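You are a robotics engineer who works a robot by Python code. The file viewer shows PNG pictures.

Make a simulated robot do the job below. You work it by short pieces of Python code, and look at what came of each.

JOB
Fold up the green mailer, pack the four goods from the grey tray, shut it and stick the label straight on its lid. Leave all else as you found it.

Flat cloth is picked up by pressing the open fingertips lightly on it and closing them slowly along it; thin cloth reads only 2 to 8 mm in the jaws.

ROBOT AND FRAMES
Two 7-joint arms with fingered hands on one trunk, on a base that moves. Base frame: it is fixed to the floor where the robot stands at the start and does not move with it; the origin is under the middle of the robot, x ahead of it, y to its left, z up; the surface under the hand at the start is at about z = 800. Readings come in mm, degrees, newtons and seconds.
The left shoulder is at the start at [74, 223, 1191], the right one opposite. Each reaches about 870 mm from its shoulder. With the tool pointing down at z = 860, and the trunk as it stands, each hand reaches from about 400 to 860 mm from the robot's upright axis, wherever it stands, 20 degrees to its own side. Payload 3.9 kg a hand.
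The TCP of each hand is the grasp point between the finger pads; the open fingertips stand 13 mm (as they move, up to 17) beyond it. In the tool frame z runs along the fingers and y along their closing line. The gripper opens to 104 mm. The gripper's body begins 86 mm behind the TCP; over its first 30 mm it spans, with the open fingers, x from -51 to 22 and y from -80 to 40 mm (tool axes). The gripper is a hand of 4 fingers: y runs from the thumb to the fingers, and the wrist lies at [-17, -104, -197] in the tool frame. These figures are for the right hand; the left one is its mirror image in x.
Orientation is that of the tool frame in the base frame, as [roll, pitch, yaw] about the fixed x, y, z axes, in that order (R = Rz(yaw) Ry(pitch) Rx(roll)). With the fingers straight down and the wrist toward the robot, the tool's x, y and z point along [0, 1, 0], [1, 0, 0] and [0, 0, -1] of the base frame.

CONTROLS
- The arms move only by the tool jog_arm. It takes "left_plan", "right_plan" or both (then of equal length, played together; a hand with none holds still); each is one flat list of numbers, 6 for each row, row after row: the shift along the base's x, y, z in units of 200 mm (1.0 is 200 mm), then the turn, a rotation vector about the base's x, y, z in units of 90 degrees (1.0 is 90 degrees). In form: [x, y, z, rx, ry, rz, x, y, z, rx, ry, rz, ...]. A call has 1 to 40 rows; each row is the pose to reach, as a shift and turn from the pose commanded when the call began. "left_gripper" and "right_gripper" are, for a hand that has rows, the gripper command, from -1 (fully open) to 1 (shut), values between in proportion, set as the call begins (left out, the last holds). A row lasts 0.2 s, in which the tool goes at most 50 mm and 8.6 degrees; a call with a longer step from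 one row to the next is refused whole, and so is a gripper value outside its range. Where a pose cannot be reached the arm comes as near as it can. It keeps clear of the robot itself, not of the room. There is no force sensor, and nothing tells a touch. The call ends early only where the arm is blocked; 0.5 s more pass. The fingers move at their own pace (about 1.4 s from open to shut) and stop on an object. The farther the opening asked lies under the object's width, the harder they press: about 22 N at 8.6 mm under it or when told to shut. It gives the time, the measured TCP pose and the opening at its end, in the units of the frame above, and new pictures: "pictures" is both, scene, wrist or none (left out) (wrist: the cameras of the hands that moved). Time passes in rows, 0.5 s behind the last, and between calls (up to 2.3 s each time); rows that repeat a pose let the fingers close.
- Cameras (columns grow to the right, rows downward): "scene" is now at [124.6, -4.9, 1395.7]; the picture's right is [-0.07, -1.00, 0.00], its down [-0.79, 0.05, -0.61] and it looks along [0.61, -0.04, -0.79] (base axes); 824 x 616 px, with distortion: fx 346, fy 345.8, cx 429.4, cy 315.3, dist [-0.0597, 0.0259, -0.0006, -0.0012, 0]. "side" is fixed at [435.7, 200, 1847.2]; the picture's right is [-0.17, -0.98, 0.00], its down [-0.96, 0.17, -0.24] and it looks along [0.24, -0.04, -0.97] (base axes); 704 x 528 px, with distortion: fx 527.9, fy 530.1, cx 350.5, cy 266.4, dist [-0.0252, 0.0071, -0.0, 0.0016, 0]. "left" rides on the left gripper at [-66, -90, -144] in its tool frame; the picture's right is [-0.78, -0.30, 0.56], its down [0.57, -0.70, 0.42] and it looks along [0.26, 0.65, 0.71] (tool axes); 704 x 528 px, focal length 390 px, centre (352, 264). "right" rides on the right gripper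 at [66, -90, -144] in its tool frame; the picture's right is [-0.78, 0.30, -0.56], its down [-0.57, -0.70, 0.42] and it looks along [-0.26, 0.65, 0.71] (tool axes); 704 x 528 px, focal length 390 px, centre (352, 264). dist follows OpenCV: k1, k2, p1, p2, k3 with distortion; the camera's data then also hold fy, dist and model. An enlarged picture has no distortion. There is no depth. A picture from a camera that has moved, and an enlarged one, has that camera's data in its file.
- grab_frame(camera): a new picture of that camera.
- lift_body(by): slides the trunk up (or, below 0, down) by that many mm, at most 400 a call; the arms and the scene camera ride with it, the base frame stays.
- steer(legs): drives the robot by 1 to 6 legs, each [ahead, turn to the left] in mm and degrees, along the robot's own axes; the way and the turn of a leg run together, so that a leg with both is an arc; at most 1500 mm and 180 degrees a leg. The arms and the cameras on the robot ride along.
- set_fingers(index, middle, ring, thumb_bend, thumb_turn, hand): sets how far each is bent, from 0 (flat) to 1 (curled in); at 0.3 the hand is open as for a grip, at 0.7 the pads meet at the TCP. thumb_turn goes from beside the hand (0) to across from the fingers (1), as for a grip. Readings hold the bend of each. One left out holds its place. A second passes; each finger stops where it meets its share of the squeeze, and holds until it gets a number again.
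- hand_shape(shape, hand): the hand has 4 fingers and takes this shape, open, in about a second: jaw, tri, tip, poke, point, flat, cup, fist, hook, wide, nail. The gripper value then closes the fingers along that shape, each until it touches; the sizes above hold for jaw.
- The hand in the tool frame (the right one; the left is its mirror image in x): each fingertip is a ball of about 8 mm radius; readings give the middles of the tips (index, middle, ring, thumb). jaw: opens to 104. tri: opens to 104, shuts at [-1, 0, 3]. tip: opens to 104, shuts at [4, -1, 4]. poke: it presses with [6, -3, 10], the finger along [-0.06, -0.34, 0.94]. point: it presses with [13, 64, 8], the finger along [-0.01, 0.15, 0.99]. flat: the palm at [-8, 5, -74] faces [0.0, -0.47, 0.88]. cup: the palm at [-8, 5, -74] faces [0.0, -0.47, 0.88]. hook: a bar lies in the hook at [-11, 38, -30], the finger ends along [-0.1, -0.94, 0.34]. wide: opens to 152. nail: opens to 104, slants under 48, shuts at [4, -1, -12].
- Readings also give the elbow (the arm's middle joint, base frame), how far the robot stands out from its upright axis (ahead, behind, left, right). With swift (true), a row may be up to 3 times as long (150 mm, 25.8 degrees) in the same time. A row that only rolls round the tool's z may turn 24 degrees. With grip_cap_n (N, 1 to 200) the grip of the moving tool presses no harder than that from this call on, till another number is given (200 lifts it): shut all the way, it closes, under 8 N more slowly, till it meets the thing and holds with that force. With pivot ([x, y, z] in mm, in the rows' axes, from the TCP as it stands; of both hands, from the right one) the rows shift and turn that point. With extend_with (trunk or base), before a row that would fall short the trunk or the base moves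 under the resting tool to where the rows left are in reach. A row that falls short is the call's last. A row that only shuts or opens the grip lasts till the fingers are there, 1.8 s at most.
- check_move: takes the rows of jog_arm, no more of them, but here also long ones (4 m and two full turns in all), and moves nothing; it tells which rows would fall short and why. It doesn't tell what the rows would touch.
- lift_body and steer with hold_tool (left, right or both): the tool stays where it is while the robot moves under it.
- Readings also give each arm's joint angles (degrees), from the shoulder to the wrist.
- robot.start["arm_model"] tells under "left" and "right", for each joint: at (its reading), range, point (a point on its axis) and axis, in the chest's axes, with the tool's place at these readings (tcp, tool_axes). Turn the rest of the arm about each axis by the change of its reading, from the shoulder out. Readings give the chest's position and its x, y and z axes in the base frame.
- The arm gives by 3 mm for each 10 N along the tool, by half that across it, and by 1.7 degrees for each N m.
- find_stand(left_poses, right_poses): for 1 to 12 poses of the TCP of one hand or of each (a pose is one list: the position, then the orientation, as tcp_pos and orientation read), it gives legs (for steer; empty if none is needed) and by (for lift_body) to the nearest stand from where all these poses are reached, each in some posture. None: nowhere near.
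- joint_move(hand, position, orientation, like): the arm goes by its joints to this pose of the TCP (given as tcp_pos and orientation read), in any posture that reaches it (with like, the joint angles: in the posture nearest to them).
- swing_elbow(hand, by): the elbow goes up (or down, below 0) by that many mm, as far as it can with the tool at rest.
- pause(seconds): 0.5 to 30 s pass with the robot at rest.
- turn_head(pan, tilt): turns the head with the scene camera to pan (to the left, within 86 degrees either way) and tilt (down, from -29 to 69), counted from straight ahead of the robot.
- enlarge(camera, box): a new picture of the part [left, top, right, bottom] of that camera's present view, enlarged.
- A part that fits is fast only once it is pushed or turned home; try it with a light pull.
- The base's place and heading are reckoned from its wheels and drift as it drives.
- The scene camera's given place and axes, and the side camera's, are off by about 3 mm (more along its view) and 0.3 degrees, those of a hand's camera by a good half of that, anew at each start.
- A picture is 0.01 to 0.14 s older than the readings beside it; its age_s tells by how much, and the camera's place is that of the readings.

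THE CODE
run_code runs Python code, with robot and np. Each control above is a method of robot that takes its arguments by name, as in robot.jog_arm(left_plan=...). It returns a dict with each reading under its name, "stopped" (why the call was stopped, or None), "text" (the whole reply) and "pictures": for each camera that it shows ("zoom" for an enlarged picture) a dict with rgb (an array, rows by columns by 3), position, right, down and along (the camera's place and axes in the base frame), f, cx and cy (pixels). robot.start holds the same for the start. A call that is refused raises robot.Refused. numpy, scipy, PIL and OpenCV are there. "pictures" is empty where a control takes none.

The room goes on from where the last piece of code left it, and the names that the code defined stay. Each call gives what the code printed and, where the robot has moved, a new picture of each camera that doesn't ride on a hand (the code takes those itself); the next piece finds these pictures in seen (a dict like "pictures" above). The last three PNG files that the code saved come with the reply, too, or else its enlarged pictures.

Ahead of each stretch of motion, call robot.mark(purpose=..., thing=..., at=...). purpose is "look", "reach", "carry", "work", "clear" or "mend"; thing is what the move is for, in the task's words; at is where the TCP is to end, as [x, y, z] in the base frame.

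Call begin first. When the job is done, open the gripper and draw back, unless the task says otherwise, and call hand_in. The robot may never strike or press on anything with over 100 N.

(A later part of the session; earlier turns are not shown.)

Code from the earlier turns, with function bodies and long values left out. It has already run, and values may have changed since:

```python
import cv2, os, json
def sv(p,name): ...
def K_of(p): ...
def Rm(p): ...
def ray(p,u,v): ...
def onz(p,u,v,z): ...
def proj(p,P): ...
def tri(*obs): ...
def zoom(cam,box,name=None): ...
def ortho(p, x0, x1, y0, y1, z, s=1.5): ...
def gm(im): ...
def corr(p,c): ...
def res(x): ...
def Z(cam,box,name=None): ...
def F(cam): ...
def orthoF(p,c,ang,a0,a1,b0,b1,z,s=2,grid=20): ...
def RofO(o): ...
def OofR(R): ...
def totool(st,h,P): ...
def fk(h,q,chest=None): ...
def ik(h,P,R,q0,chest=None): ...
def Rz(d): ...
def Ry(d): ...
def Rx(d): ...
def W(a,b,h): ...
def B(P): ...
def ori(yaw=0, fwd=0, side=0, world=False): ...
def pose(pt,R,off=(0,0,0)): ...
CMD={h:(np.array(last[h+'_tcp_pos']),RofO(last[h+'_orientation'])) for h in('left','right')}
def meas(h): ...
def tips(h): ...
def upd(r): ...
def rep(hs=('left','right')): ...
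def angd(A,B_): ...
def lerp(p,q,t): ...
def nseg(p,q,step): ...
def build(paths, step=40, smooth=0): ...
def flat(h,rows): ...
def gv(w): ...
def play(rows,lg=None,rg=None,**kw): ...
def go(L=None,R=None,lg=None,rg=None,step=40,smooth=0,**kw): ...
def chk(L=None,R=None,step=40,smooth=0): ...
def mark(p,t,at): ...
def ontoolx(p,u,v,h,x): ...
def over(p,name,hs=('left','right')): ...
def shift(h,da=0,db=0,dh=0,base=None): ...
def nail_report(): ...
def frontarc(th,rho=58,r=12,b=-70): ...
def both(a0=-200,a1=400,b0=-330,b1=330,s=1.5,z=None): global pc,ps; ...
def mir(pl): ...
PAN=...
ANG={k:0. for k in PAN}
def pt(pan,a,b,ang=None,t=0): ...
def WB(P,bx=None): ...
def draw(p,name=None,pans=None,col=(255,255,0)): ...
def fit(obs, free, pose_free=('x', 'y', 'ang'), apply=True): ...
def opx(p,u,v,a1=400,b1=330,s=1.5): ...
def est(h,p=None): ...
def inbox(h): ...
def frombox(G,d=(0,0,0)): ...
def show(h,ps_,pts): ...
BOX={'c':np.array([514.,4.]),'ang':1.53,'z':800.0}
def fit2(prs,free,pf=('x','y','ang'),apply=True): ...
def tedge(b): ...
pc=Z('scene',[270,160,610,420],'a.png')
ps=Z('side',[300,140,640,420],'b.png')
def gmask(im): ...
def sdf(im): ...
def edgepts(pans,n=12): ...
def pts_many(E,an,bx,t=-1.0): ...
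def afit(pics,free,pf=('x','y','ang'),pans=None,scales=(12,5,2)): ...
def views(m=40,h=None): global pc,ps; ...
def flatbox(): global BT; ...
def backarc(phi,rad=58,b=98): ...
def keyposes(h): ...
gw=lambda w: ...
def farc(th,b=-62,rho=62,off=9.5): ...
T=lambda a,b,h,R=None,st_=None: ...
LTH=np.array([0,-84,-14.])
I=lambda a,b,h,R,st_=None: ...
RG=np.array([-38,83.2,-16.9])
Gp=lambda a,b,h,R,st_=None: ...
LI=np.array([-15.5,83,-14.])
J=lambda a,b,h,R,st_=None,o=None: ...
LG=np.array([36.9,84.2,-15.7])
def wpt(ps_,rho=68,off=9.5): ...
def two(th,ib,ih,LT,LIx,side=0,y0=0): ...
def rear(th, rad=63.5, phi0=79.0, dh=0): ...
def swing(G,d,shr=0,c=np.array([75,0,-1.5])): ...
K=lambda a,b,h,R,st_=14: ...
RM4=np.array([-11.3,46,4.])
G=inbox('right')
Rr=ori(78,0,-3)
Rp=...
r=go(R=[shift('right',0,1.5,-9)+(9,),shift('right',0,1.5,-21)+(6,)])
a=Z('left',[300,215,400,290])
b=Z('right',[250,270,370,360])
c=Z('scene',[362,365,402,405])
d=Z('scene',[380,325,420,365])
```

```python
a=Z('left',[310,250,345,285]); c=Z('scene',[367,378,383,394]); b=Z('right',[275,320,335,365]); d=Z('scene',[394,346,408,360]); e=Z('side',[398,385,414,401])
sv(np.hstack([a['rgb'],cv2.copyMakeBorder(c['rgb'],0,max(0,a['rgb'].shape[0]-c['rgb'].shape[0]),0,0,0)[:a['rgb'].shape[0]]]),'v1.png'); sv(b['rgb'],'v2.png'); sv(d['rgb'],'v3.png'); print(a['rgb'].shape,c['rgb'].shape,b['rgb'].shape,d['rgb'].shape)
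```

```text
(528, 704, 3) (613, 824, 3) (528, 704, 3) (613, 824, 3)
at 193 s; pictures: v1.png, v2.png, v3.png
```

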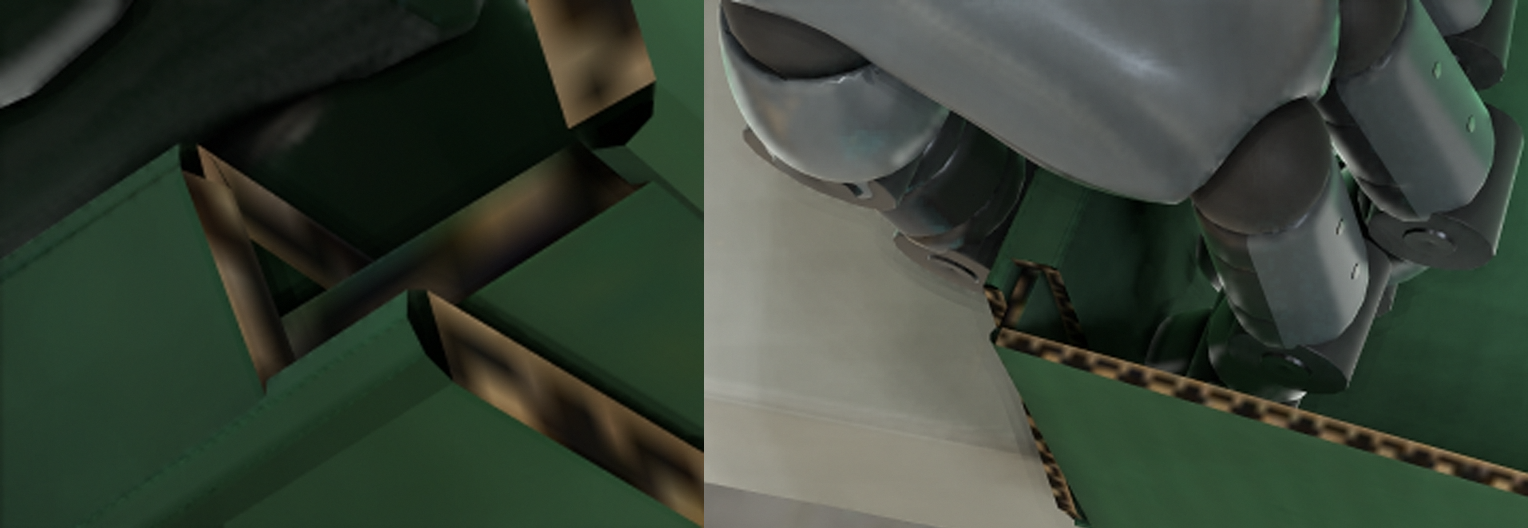

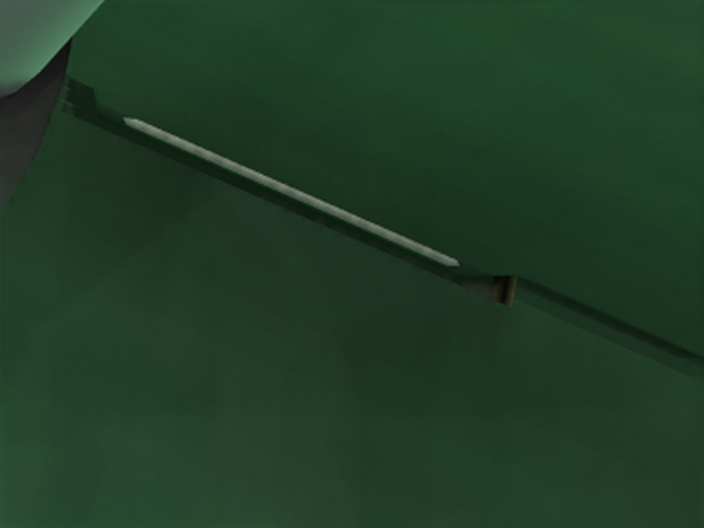

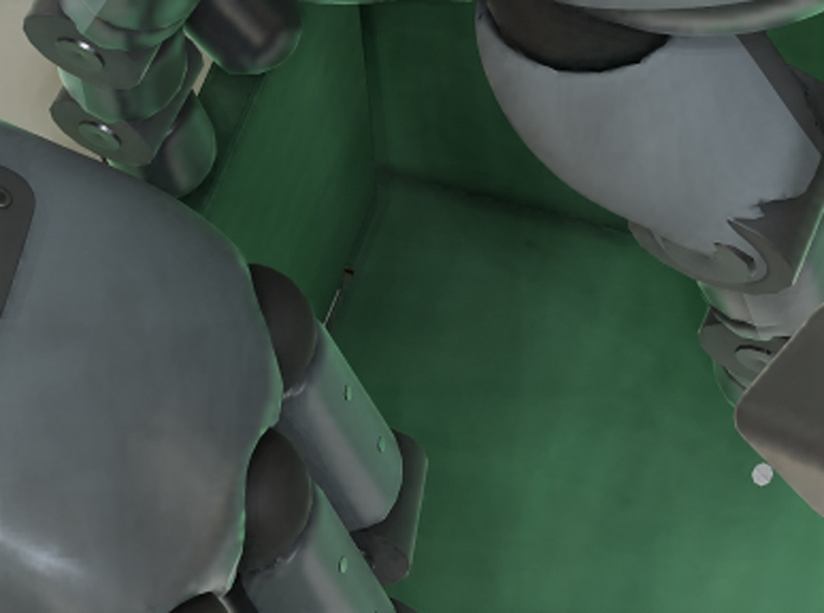

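```python
def onplane(p,u,v,ax,val):
    o,d=ray(p,u,v); o=B(o); d=d@Rz(BOX['ang']); return (o+d*(val-o[ax])/d[ax]).round(1)
print(onplane(a,182,172,0,-72),onplane(a,265,390,0,-72),onplane(a,430,292,0,-76),onplane(a,198,147,0,-72))
print('bar',onplane(b,124,120,1,109.7),onplane(b,460,264,1,109.7),'wall edge',onplane(b,516,278,1,109.5),onplane(b,700,355,1,109.5),'slot edge',onplane(b,508,305,2,0),onplane(b,300,212,2,0))
```

```text
[-72.  108.4  79. ] [-72.  114.3  77.9] [-76.  113.2  76.3] [-72.  107.1  78. ]
bar [ 28.3 109.7   1.8] [ 51.6 109.7   2.1] wall edge [ 54.7 109.5   3.7] [ 68.1 109.5   4.1] slot edge [ 56.5 109.6   0. ] [ 41.5 109.7   0. ]
at 193 s; pictures: none, as the robot has not moved
```

```python
import inspect
print(PAN)
views(120)
sv(ps,'a.png'); sv(pc,'b.png'); sv(F('side'),'c.png')
rep()
```

```text
{'base': (None, None, [(-75, -117), (-75, 117), (75, 117), (75, -117)]), 'front': ('base', ('a', -75, -1), [(-75, -114), (-150.5, -114), (-150.5, 114), (-75, 114)]), 'back': ('base', ('a', 75, 1), [(75, -114), (150, -114), (150, 114), (75, 114)]), 'lid': ('back', ('a', 150, 1), [(150, -106.5), (295.5, -106.5), (295.5, 106.5), (150, 106.5)]), 'tuck': ('lid', ('a', 295.5, 1), [(295.5, -101.5), (347, -101.5), (360, -95), (365, -83), (365, 83), (360, 95), (347, 101.5), (295.5, 101.5)]), 'eFL': ('front', ('b', 114, 1), [(-77.5, 114), (-77.5, 181.5), (-81, 185), (-133, 185), (-145, 160), (-148.5, 114)]), 'eBL': ('back', ('b', 114, 1), [(77.5, 114), (77.5, 181.5), (81, 185), (133, 185), (145, 160), (148.5, 114)]), 'wL': ('lid', ('b', 106.5, 1), [(151, 106.5), (156, 128), (180, 152), (212, 172), (266, 172), (288, 106.5)]), 'oL': ('base', ('b', 117, 1), [(-76, 117), (-76, 193), (76, 193), (76, 117)]), 'sL': ('oL', ('b', 193, 1), [(-72, 193), (-72, 200), (72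, 200), (72, 193)]), 'iL': ('sL', ('b', 200, 1), [(-72, 200), (-69.5, 273), (69.5, 273), (72, 200)]), 'eFR': ('front', ('b', -114, -1), [(-77.5, -114), (-77.5, -181.5), (-81, -185), (-133, -185), (-145, -160), (-148.5, -114)]), 'eBR': ('back', ('b', -114, -1), [(77.5, -114), (77.5, -181.5), (81, -185), (133, -185), (145, -160), (148.5, -114)]), 'wR': ('lid', ('b', -106.5, -1), [(151, -106.5), (156, -128), (180, -152), (212, -172), (266, -172), (288, -106.5)]), 'oR': ('base', ('b', -117, -1), [(-76, -117), (-76, -193), (76, -193), (76, -117)]), 'sR': ('oR', ('b', -193, -1), [(-72, -193), (-72, -200), (72, -200), (72, -193)]), 'iR': ('sR', ('b', -200, -1), [(-72, -200), (-69.5, -273), (69.5, -273), (72, -200)])}
t 192.9 stopped None
left tcp [449.4  99.3 826.5] box [-51.8 120.7  26.5] meas-cmd(box) [-0.5 -0.1  8.5] rot [-0.4 -0.6  0.6] w 17.1 [0.66, 0.64, 0.61, 0.76, 1.0]
   tips box [[-58.4, 105.5, 22.9], [-38.3, 104.2, 23.0], [-19.0, 103.7, 25.8], [-51.3, 125.4, 27.0]] q [87.2, 46.7, -136.7, 93.3, -1.1, 23.0, 55.4]
right tcp [500.6  28.9 887.9] box [20.3 72.  87.9] meas-cmd(box) [-0.5  1.8  9.5] rot [ 1.5 -1.8  0.1] w 74.2 [0.41, 0.43, 0.41, 0.41, 0.99]
   tips box [[19.4, 118.4, 84.6], [40.1, 113.2, 88.8], [62.6, 110.0, 90.3], [11.4, 26.1, 82.7]] q [31.1, 32.9, -44.1, 93.5, -129.5, 53.8, 165.7]
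at 193 s; pictures: a.png, b.png, c.png
```

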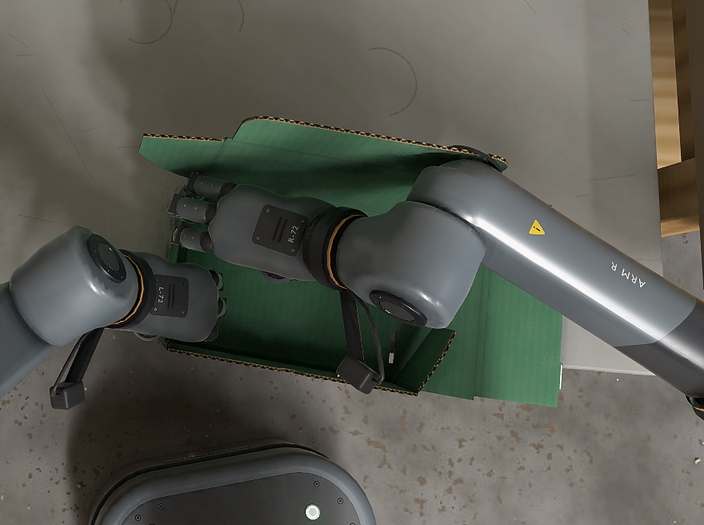

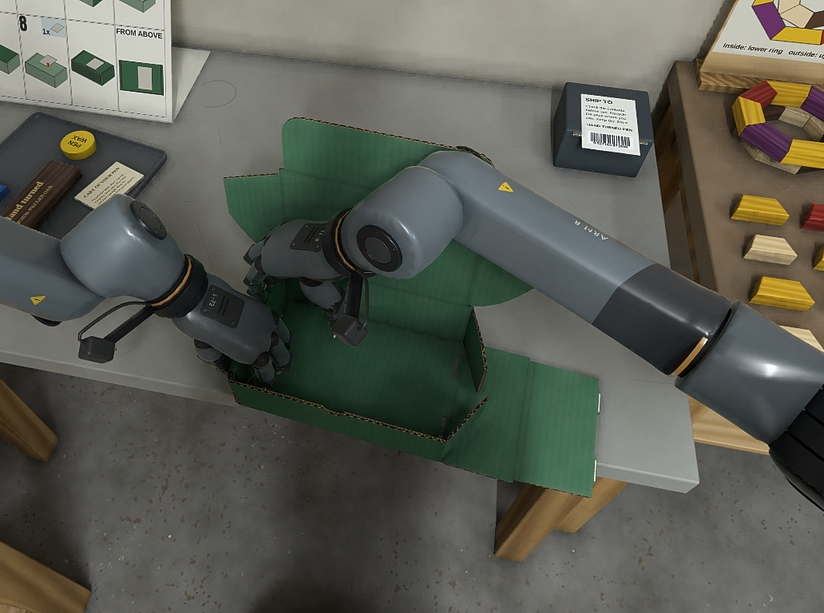

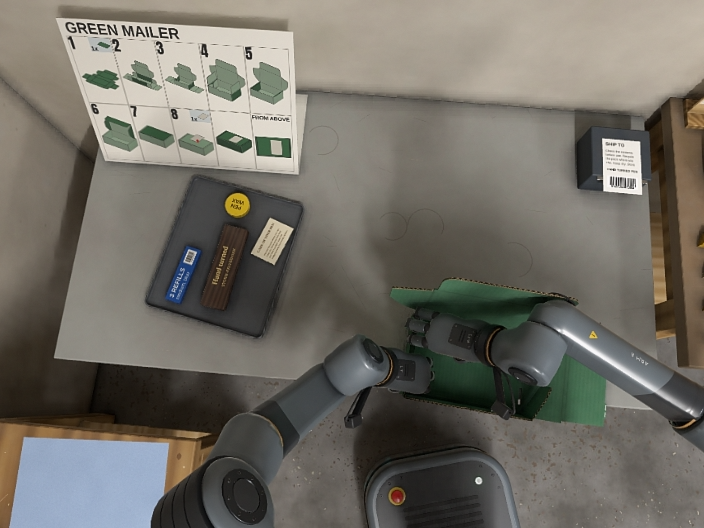

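```python
ANG.update(sL=90,iL=90)
pr=F('right'); pl=F('left')
sv(pr,'a.png'); sv(pl,'b.png')
print(B(pr['position']),B(pl['position']))
uv=proj(pr,np.array([W(a,111,0) for a in(-39.5,39.5)])); print(uv)
uv2=proj(pr,np.array([W(a,111,h) for a in(-70,70) for h in (0,78)])); print(uv2)
lo=uv2.min(0)-20; hi=uv2.max(0)+20
z=Z('right',[*np.clip(lo,0,[704,528]),*np.clip(hi,0,[704,528])]); sv(z,'c.png')
```

```text
[-71.87733099  -6.59106213 223.8       ] [-128.43309212  189.37165341  176.7       ]
[[188.21386052 287.19086332]
 [298.44657589 335.30144387]]
[[136.41210256 264.58221543]
 [180.37596641 190.19163506]
 [333.77022518 350.71829419]
 [410.82950514 315.72943479]]
at 193 s; pictures: a.png, b.png, c.png
```

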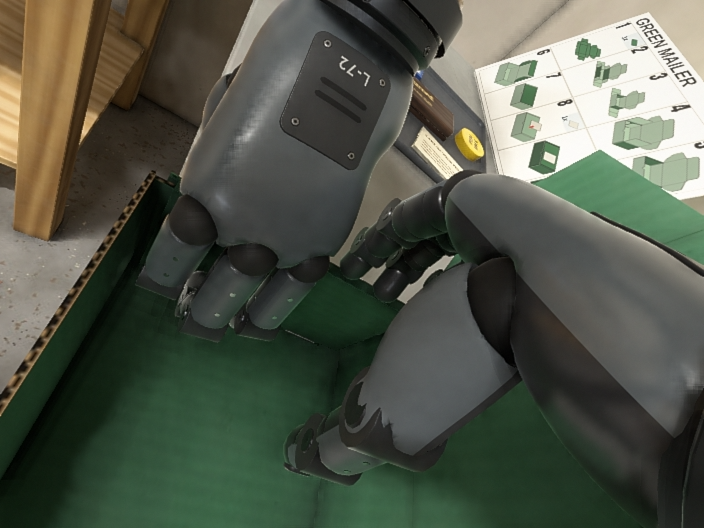

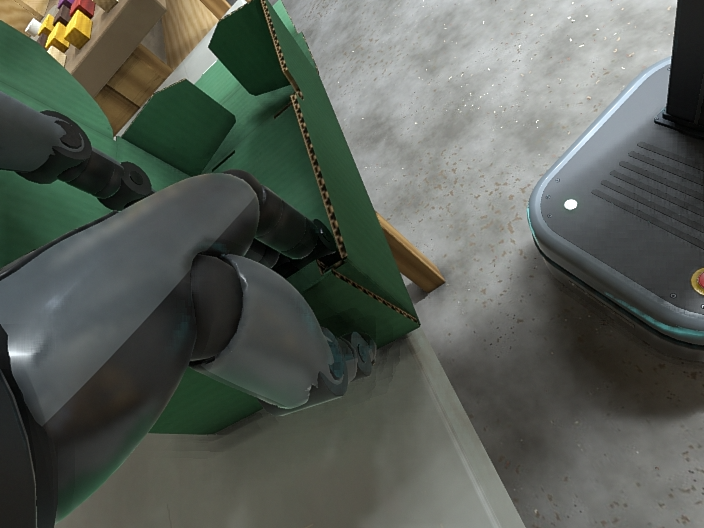

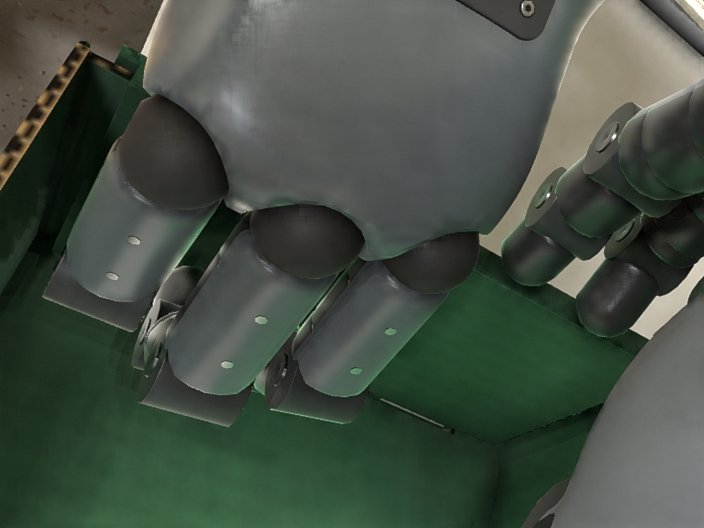

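```python
z=Z('right',[250,290,370,380]); 
im=z['rgb'].astype(float); im=np.clip((im/255)**0.6*255*1.15,0,255).astype(np.uint8); sv(im,'a.png')
for u,v in [(0,0)]: pass
print(z['rgb'].shape)
im2=im.copy()
for P,Q,c in [((75,111,0),(-75,111,0),(255,255,0)),((75,108.5,0),(-75,108.5,0),(255,0,0)),((73.5,117,0),(73.5,-117,0),(0,255,255))]:
    uv=proj(z,np.array([W(*P),W(*Q)])); cv2.line(im2,tuple(uv[0].astype(int)),tuple(uv[1].astype(int)),c,1)
sv(im2,'b.png')
```

```text
(528, 704, 3)
at 193 s; pictures: a.png, b.png
```

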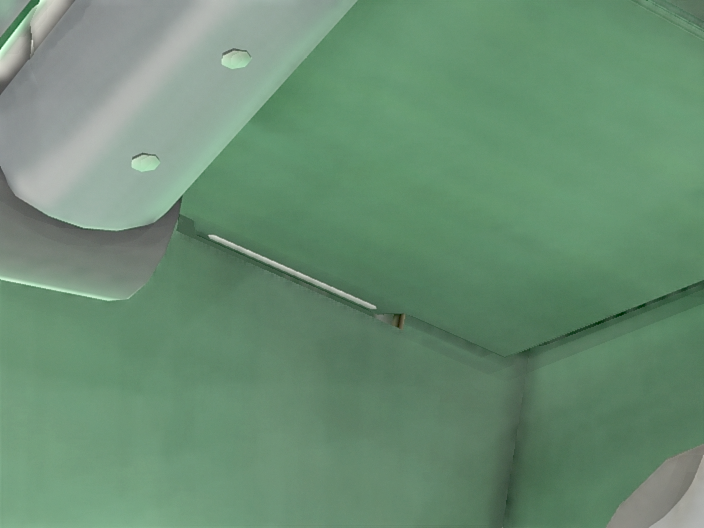

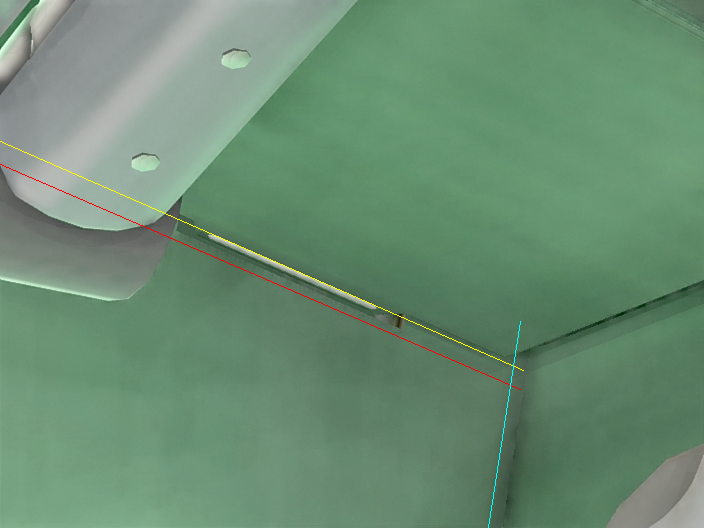

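```python
z0=z
tgt=shift('right',0,-6.5,0)
mark('work','left inner wall of the green mailer',tgt[0])
go(R=[shift('right',0,0,11),shift('right',0,-6.5,12.5),(*tgt,7),tgt],step=12)
rep()
pr=F('right')
def zb(cam,P,half,p=None,gam=.6):
    p=p or F(cam); uv=proj(p,np.array([P]))[0]
    zz=Z(cam,[uv[0]-half,uv[1]-half*.75,uv[0]+half,uv[1]+half*.75])
    zz['g']=np.clip((zz['rgb']/255.)**gam*255*1.15,0,255).astype(np.uint8); return zz
z=zb('right',W(45,111,0),60,pr); sv(z['g'],'a.png')
z2=zb('right',W(20,111,76),60,pr); sv(z2['g'],'b.png')
```

```text
t 194.4 stopped None
left tcp [449.3  99.2 826.4] box [-51.9 120.6  26.4] meas-cmd(box) [-0.5 -0.2  8.4] rot [-0.4 -0.6  0.6] w 17.1 [0.66, 0.63, 0.61, 0.76, 1.0]
   tips box [[-58.5, 105.3, 22.8], [-38.3, 104.1, 22.9], [-19.0, 103.6, 25.7], [-51.4, 125.3, 26.9]] q [87.3, 46.7, -136.7, 93.4, -1.1, 23.0, 55.5]
right tcp [499.8  25.1 889.1] box [20.9 68.1 89.1] meas-cmd(box) [ 0.1  4.4 10.7] rot [ 1.6 -1.7  0.1] w 76.0 [0.4, 0.4, 0.41, 0.41, 0.99]
   tips box [[19.7, 115.1, 87.2], [40.7, 112.4, 88.6], [63.2, 106.2, 91.4], [11.9, 22.3, 83.9]] q [30.5, 33.4, -43.7, 94.1, -129.0, 53.7, 165.2]
at 194 s; pictures: scene, side, a.png, b.png
```

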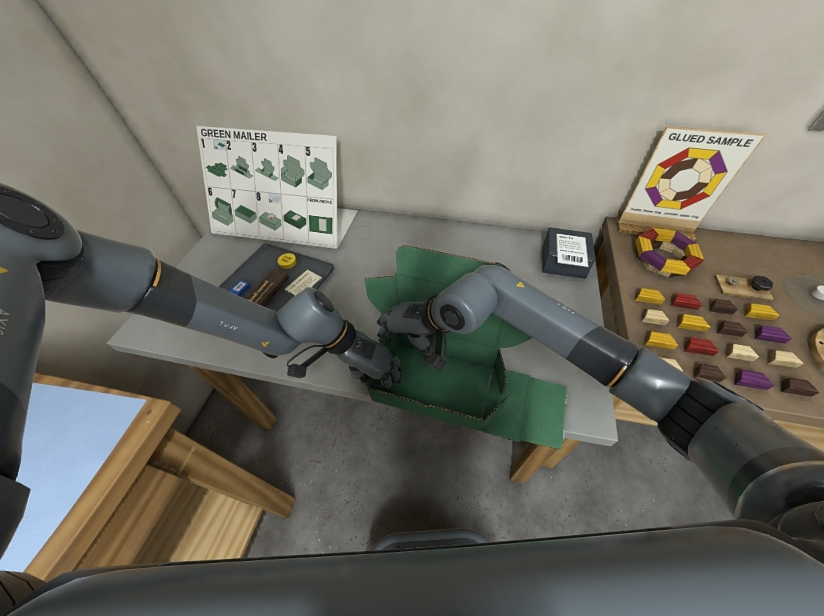

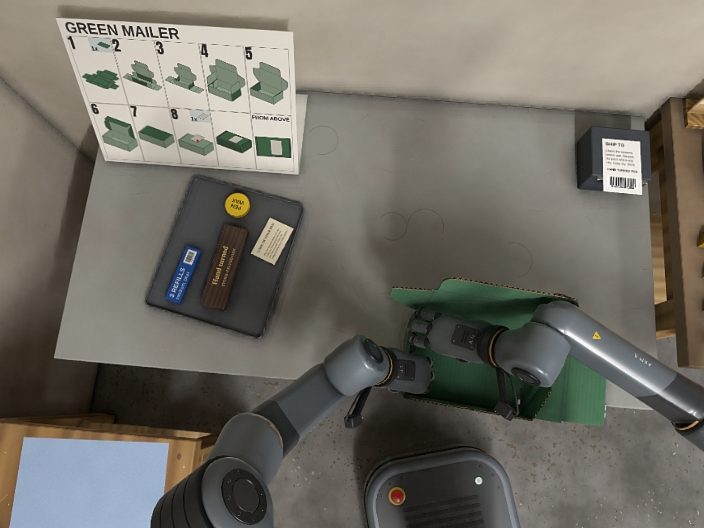

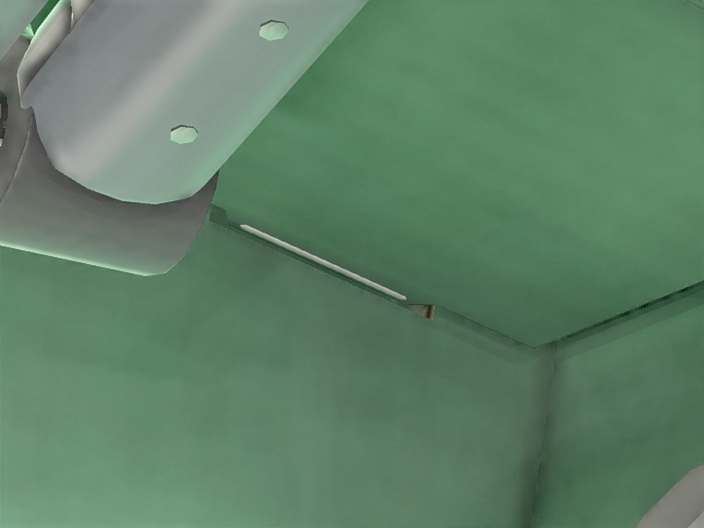

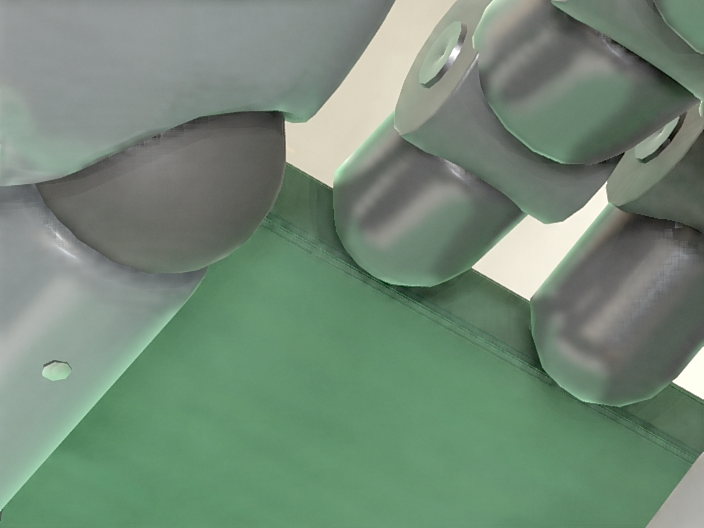

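```python
z1=z
tR=shift('right',0,-12,30)
mark('clear','left inner wall of the green mailer',tR[0])
go(L=[shift('left',0,0,4),shift('left',0,0,8.5)],R=[shift('right',0,0,14),tR],step=20)
go(L=[CMD['left']],lg=gw(36))
rep()
pr=F('right')
z=zb('right',W(45,111,0),60,pr); sv(z['g'],'a.png')
z2=zb('right',W(20,111,76),60,pr); sv(z2['g'],'b.png')
sv(pr,'c.png')
```

```text
t 198.1 stopped None
left tcp [449.3  99.6 825.6] box [-52.  120.9  25.6] meas-cmd(box) [-0.7  0.2 -0.9] rot [-0.3 -0.2  0.6] w 36.4 [0.56, 0.56, 0.56, 0.57, 1.0]
   tips box [[-58.6, 94.4, 20.9], [-38.5, 96.6, 19.1], [-16.7, 98.4, 23.4], [-54.5, 147.8, 24.7]] q [88.0, 46.9, -137.2, 94.0, -1.3, 22.9, 55.9]
right tcp [494.    9.7 908.3] box [ 20.7  51.7 108.3] meas-cmd(box) [-0.1 -0.  -0.1] rot [ 0.1 -0.3 -0. ] w 76.2 [0.4, 0.41, 0.41, 0.41, 0.99]
   tips box [[19.5, 98.6, 104.9], [40.4, 93.5, 105.5], [63.1, 89.7, 108.8], [11.6, 5.7, 104.7]] q [31.0, 36.0, -42.1, 98.1, -127.9, 58.5, 167.0]
at 198 s; pictures: scene, side, a.png, b.png, c.png
```

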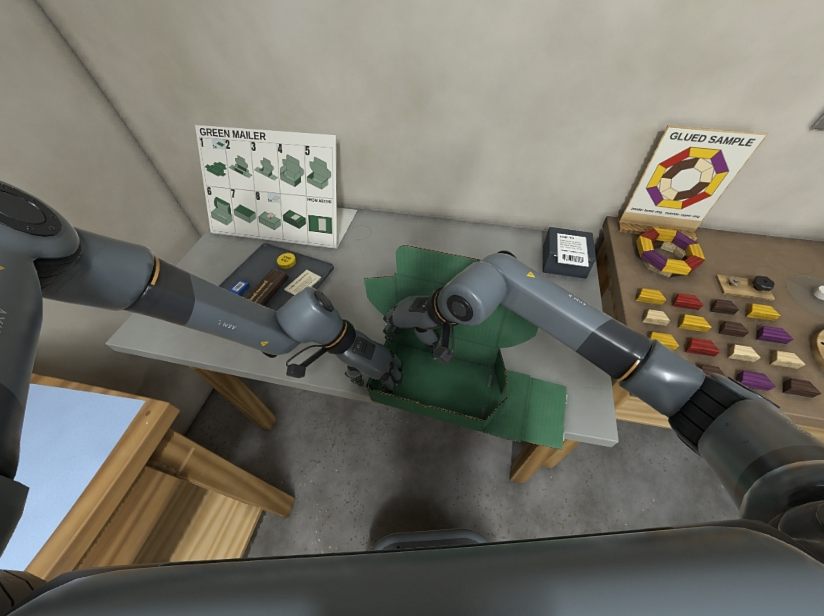

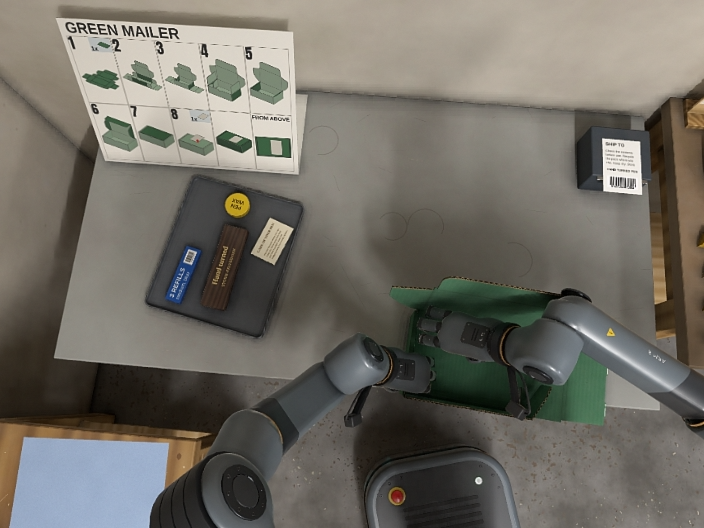

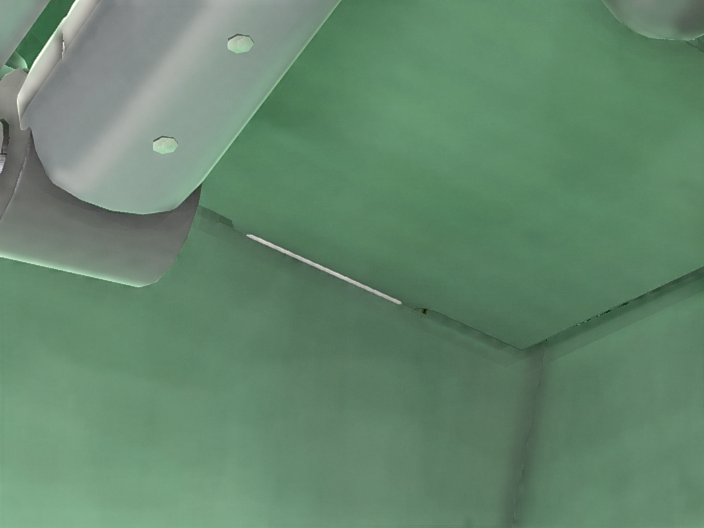

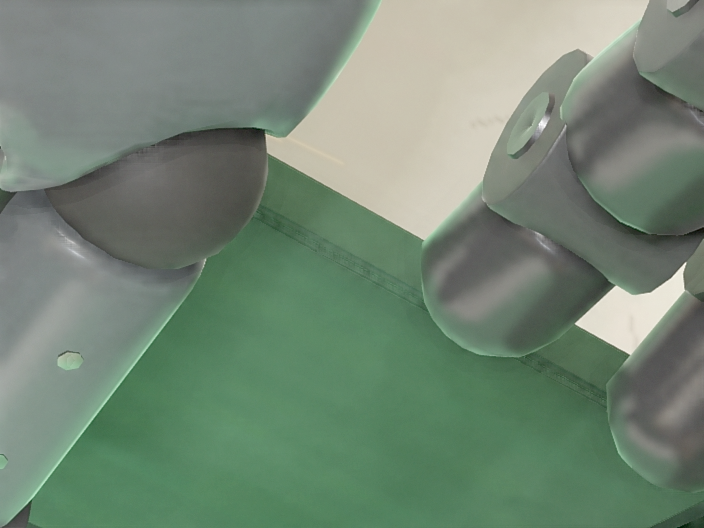

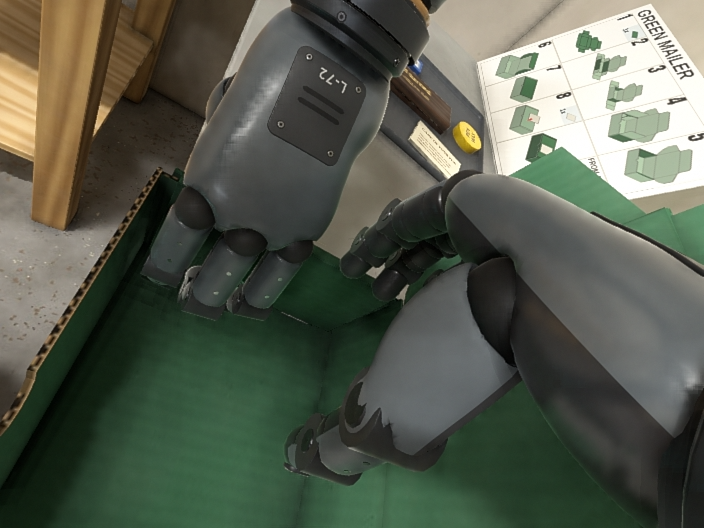

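```python
ANG.update(eBR=69,eFR=62)
ps=zb('side',W(0,-170,30),75); pc=zb('scene',W(0,-170,30),85)
pans=['base','front','back','eFR','eBR','oR','iR']
ps['rgb']=ps['g']; pc['rgb']=pc['g']
draw(ps,'a.png',pans); draw(pc,'b.png',pans)
print([ (b,tedge(b)) for b in (-140,-181,-220,-270)])
```

```text
[(-140, np.float64(-42.58682710535875)), (-181, np.float64(-38.87761267413241)), (-220, np.float64(-35.349335532234164)), (-270, np.float64(-30.825903299031314))]
at 198 s; pictures: a.png, b.png
```

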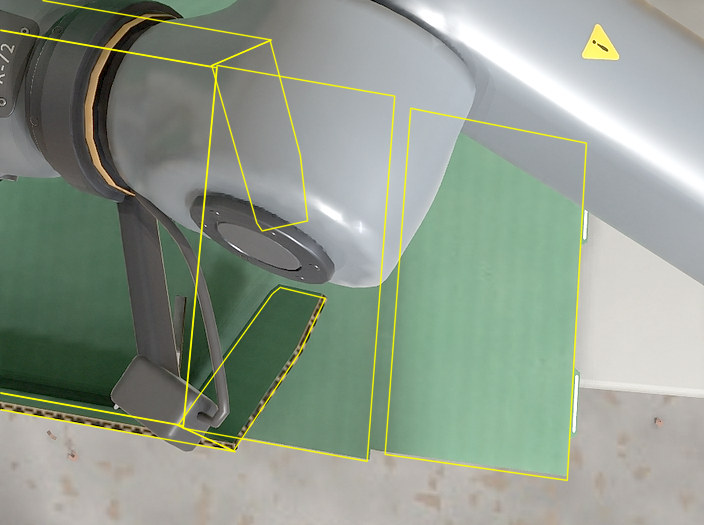

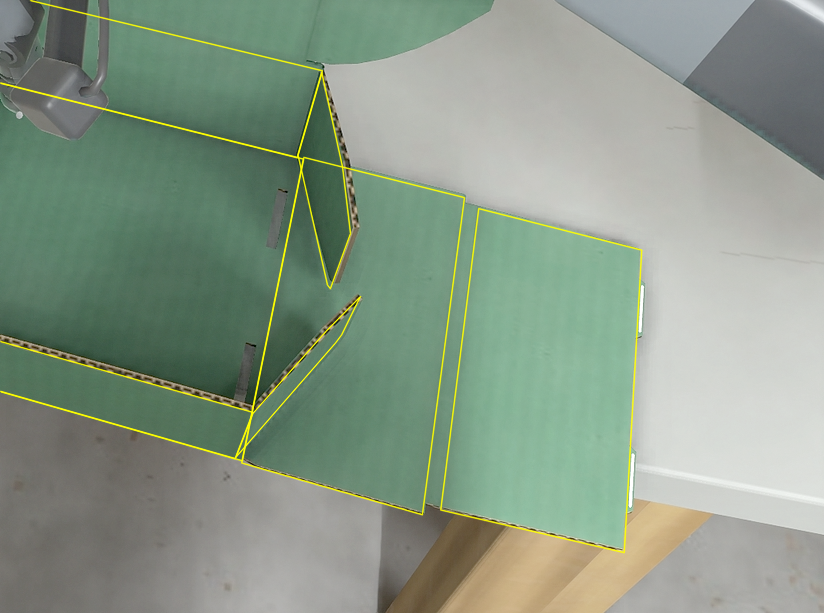

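```python
ANG.update(eBR=66,eFR=62,front=84.5)
RIW=np.array([15.5,83,-14.])
RL=ori(-90,15.5)
LT=lambda a,b,h,R=None,st=None: pose(W(a,b,h),RL if R is None else R,LTH)+((st,) if st else ())
RIw=lambda a,b,h,R,st=None: pose(W(a,b,h),R,RIW)+((st,) if st else ())
Rpin=ori(40,20)
Lp=[shift('left',4,2,40),(W(-40,118,100),ori(-88,8)),LT(-30,140,100,ori(-90,12)),LT(-15,50,85),LT(-12.5,2,60),LT(-12.5,2,13,None,25)]
Rp=[(W(0,-20,135),ori(72,3,-2)),(W(-25,-130,140),ori(60,8)),(W(-60,-235,100),ori(46,16)),RIw(-22,-208,70,Rpin),RIw(-22,-208,30,Rpin),RIw(-22,-208,12,Rpin,15)]
def show(rows,offs):
    for h in rows:
        print(h)
        for P,R in rows[h][::2]: print('  ',[B(P+R@np.array(o)).round(0).tolist() for o in offs[h]])
rows=build({'left':Lp,'right':Rp},45,1)
show(rows,{'left':[LTH,LI,LG,[17,-104,-197]],'right':[[0,-84,-14],RIW,RG,[-17,-104,-197]]})
chk(L=Lp,R=Rp,step=45,smooth=1)
```

```text
left
   [[-57.0, 204.0, 68.0], [-57.0, 37.0, 53.0], [-5.0, 40.0, 55.0], [-42.0, 209.0, 252.0]]
   [[-51.0, 205.0, 93.0], [-54.0, 37.0, 91.0], [-2.0, 40.0, 93.0], [-36.0, 224.0, 276.0]]
   [[-43.0, 198.0, 101.0], [-52.0, 32.0, 122.0], [0.0, 33.0, 124.0], [-27.0, 242.0, 280.0]]
   [[-34.0, 161.0, 101.0], [-48.0, -3.0, 132.0], [5.0, -3.0, 134.0], [-18.0, 215.0, 277.0]]
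   [[-25.0, 110.0, 95.0], [-40.0, -53.0, 133.0], [12.0, -53.0, 135.0], [-8.0, 171.0, 269.0]]
   [[-16.0, 52.0, 83.0], [-31.0, -110.0, 127.0], [21.0, -110.0, 129.0], [1.0, 119.0, 254.0]]
   [[-13.0, 8.0, 57.0], [-28.0, -153.0, 102.0], [24.0, -154.0, 104.0], [4.0, 76.0, 228.0]]
   [[-13.0, 2.0, 13.0], [-28.0, -159.0, 58.0], [24.0, -160.0, 60.0], [4.0, 70.0, 184.0]]
right
   [[-12.0, -66.0, 133.0], [16.0, 100.0, 137.0], [67.0, 86.0, 142.0], [-9.0, -92.0, 316.0]]
   [[-40.0, -135.0, 144.0], [7.0, 25.0, 157.0], [57.0, 5.0, 161.0], [-42.0, -172.0, 325.0]]
   [[-69.0, -203.0, 138.0], [1.0, -52.0, 162.0], [47.0, -80.0, 165.0], [-78.0, -251.0, 316.0]]
   [[-102.0, -266.0, 108.0], [-11.0, -130.0, 146.0], [30.0, -164.0, 149.0], [-129.0, -324.0, 281.0]]
   [[-123.0, -304.0, 64.0], [-20.0, -182.0, 114.0], [17.0, -221.0, 117.0], [-165.0, -368.0, 233.0]]
   [[-131.0, -319.0, 14.0], [-22.0, -205.0, 71.0], [12.0, -246.0, 73.0], [-181.0, -384.0, 180.0]]
   [[-132.0, -321.0, -24.0], [-22.0, -208.0, 33.0], [12.0, -250.0, 36.0], [-184.0, -386.0, 141.0]]
   [[-132.0, -321.0, -45.0], [-22.0, -208.0, 12.0], [12.0, -250.0, 15.0], [-184.0, -386.0, 120.0]]
15 rows: every row is in reach
left fingertips at the last pose, as now bent (base frame): [[399.0, -125.0, 827.0], [418.0, -132.0, 826.0], [438.0, -138.0, 830.0], [424.0, -80.0, 813.0]]
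right fingertips at the last pose, as now bent (base frame): [[340.0, -234.0, 783.0], [347.0, -254.0, 783.0], [354.0, -276.0, 786.0], [261.0, -274.0, 752.0]]
at 198 s; pictures: scene, side
```

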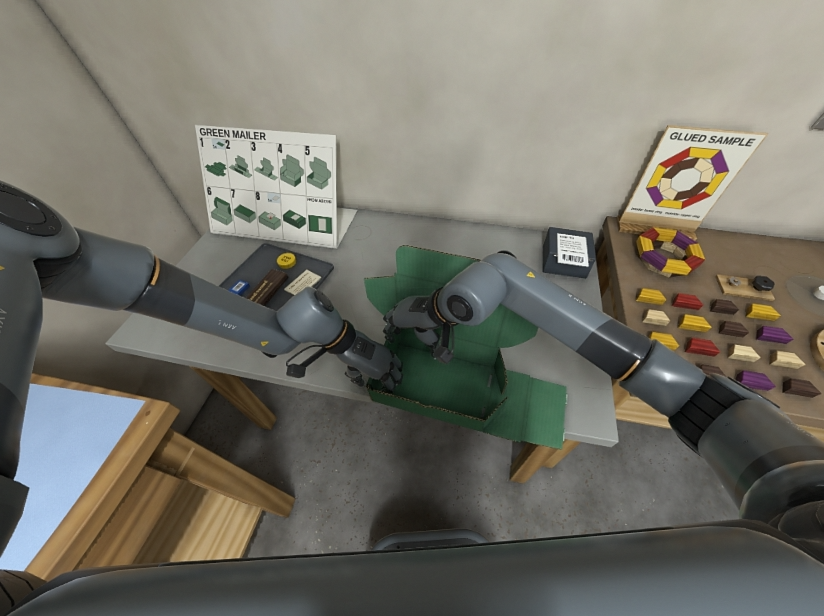

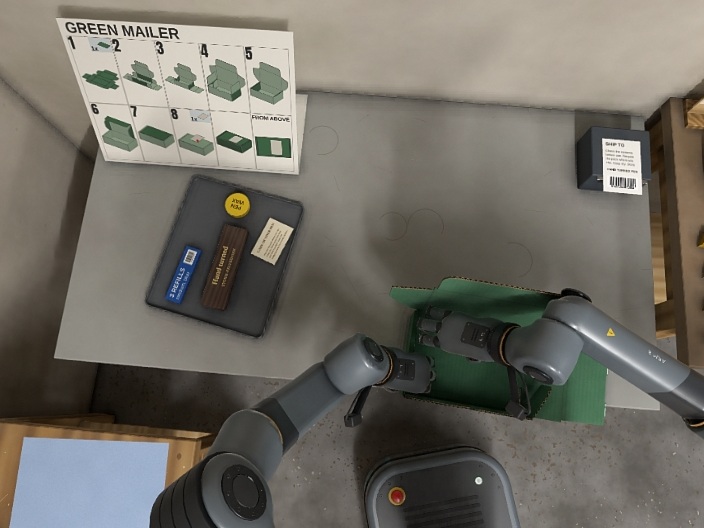

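```python
Lp=[(*shift('left',5,2,36),12),(W(-40,118,100),ori(-88,8),30),LT(-30,140,100,ori(-90,12)),LT(-15,50,85),LT(-12.5,2,60),LT(-12.5,2,14,None,25)]
Rp=[(W(-8,-20,135),ori(72,3,-2)),(W(-30,-130,140),ori(60,8)),(W(-60,-235,100),ori(46,16)),RIw(-22,-210,70,Rpin),RIw(-22,-210,30,Rpin),RIw(-22,-210,12,Rpin,15),RIw(-22,-210,4,Rpin,5)]
mark('reach','right ears and right side wall of the green mailer',Lp[-1][0])
go(L=Lp+[Lp[-1]],R=Rp+[Rp[-1],Rp[-1]],lg=-1,rg=-1,step=45,smooth=1) if False else None
rows=build({'left':Lp},45,1); rr=build({'right':Rp},45,1)
n=max(len(rows['left']),len(rr['right'])); print(len(rows['left']),len(rr['right']))
rows['right']=rr['right']
for h in rows: rows[h]+=[rows[h][-1]]*(n-len(rows[h]))
play(rows,-1,-1)
rep()
ps=zb('side',W(0,-120,30),100); pc=zb('scene',W(0,-120,30),110)
sv(ps['g'],'a.png'); sv(pc['g'],'b.png'); sv(F('right'),'c.png')
```

```text
15 15
t 202.3 stopped None
left tcp [ 417.5 -102.4  825.4] box [-13.  -79.8  25.4] meas-cmd(box) [-0.5  2.9  2.4] rot [-0.3  0.1  0.6] w 152.3 [0.14, 0.16, 0.13, 0.0, 0.96]
   tips box [[-27.1, -155.5, 62.3], [-0.7, -156.3, 61.0], [24.0, -154.8, 64.8], [-14.8, 4.2, 16.1]] q [72.0, 28.3, -117.1, 78.0, 1.5, 30.1, 54.7]
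right tcp [ 301.9 -261.2  765.1] box [ -67.5 -268.5  -34.9] meas-cmd(box) [0.7 0.4 2.6] rot [ 0.4 -1.2 -0.3] w 151.8 [0.13, 0.15, 0.12, 0.0, 0.96]
   tips box [[-21.5, -210.8, 9.8], [-3.0, -230.0, 8.7], [11.8, -251.1, 11.1], [-131.6, -322.1, -52.5]] q [-48.4, 16.3, -2.9, 102.1, -72.3, 24.4, 73.7]
at 202 s; pictures: scene, side, a.png, b.png, c.png
```

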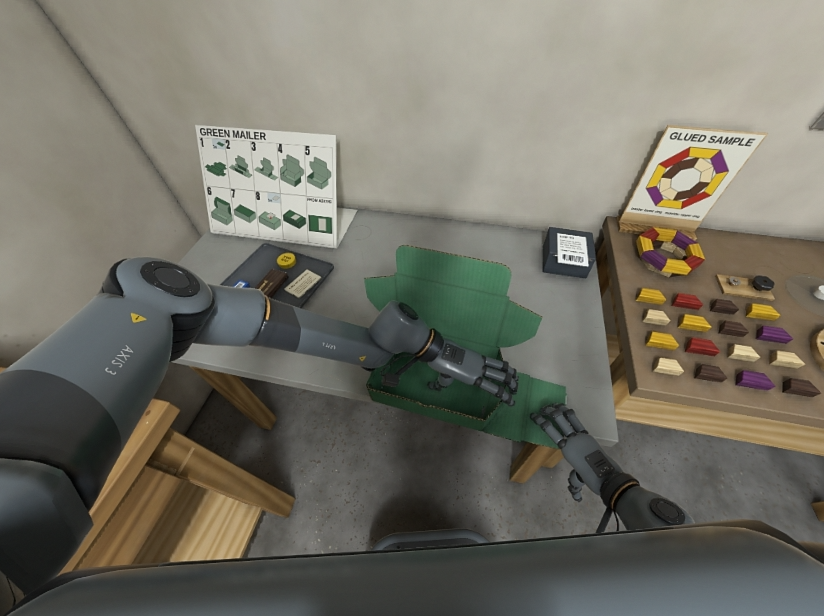

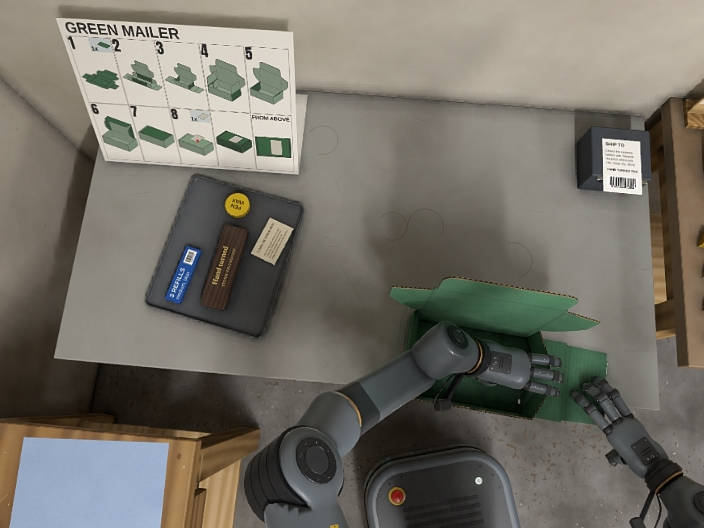

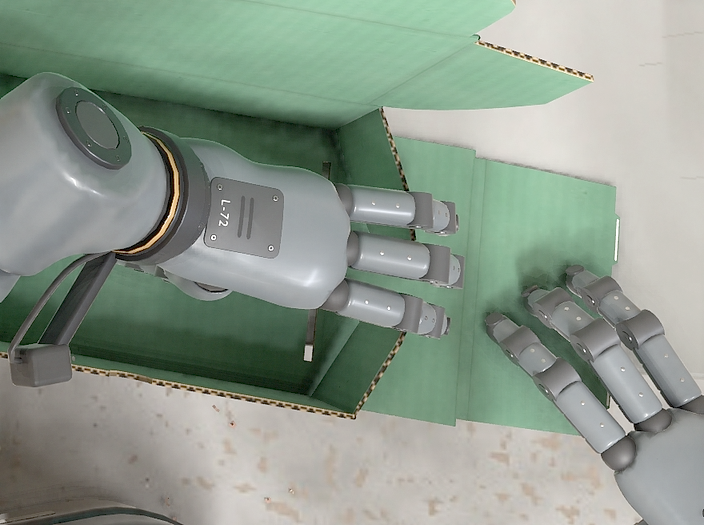

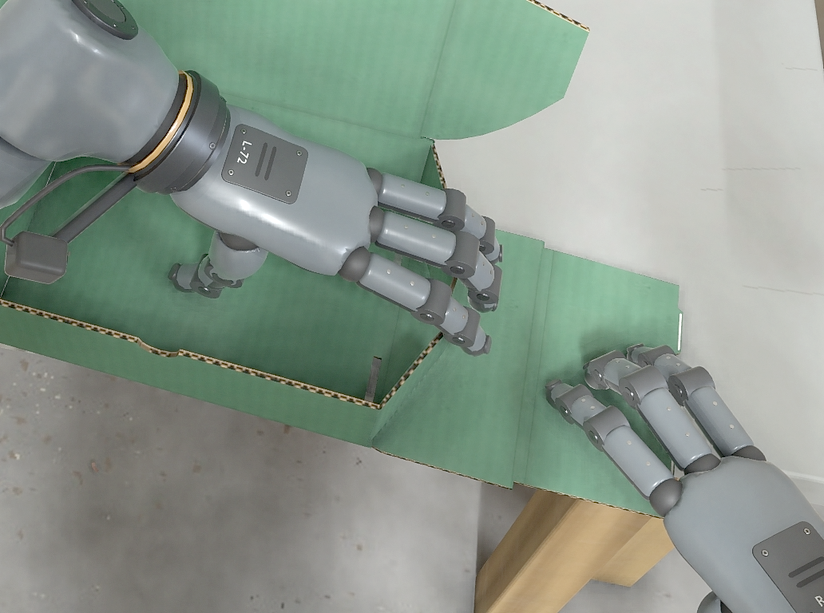

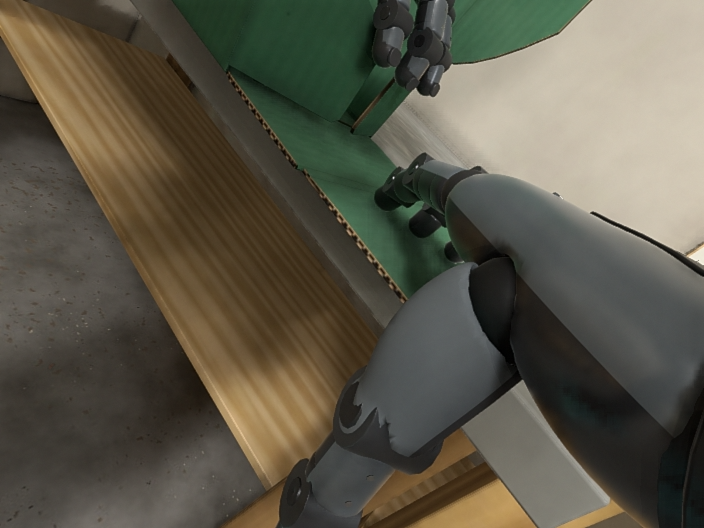

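```python
est('left'); est('right')
z=zb('right',W(-10,-140,50),90); 
im=draw({**z,'rgb':z['g']},None,['eFR','eBR']); sv(im,'a.png'); sv(z['g'],'b.png')
pl=F('left'); sv(draw(pl,None,['eFR','eBR','oR']),'c.png')
```

```text
left minus cmd: read [-0.5  2.9  2.4] fk [-1.1  3.8  1.2] cam [-0.7  2.3  1.8]
right minus cmd: read [0.7 0.4 2.6] fk [1.8 0.1 2.6] cam [ 1.9 -1.   3.3]
at 202 s; pictures: a.png, b.png, c.png
```

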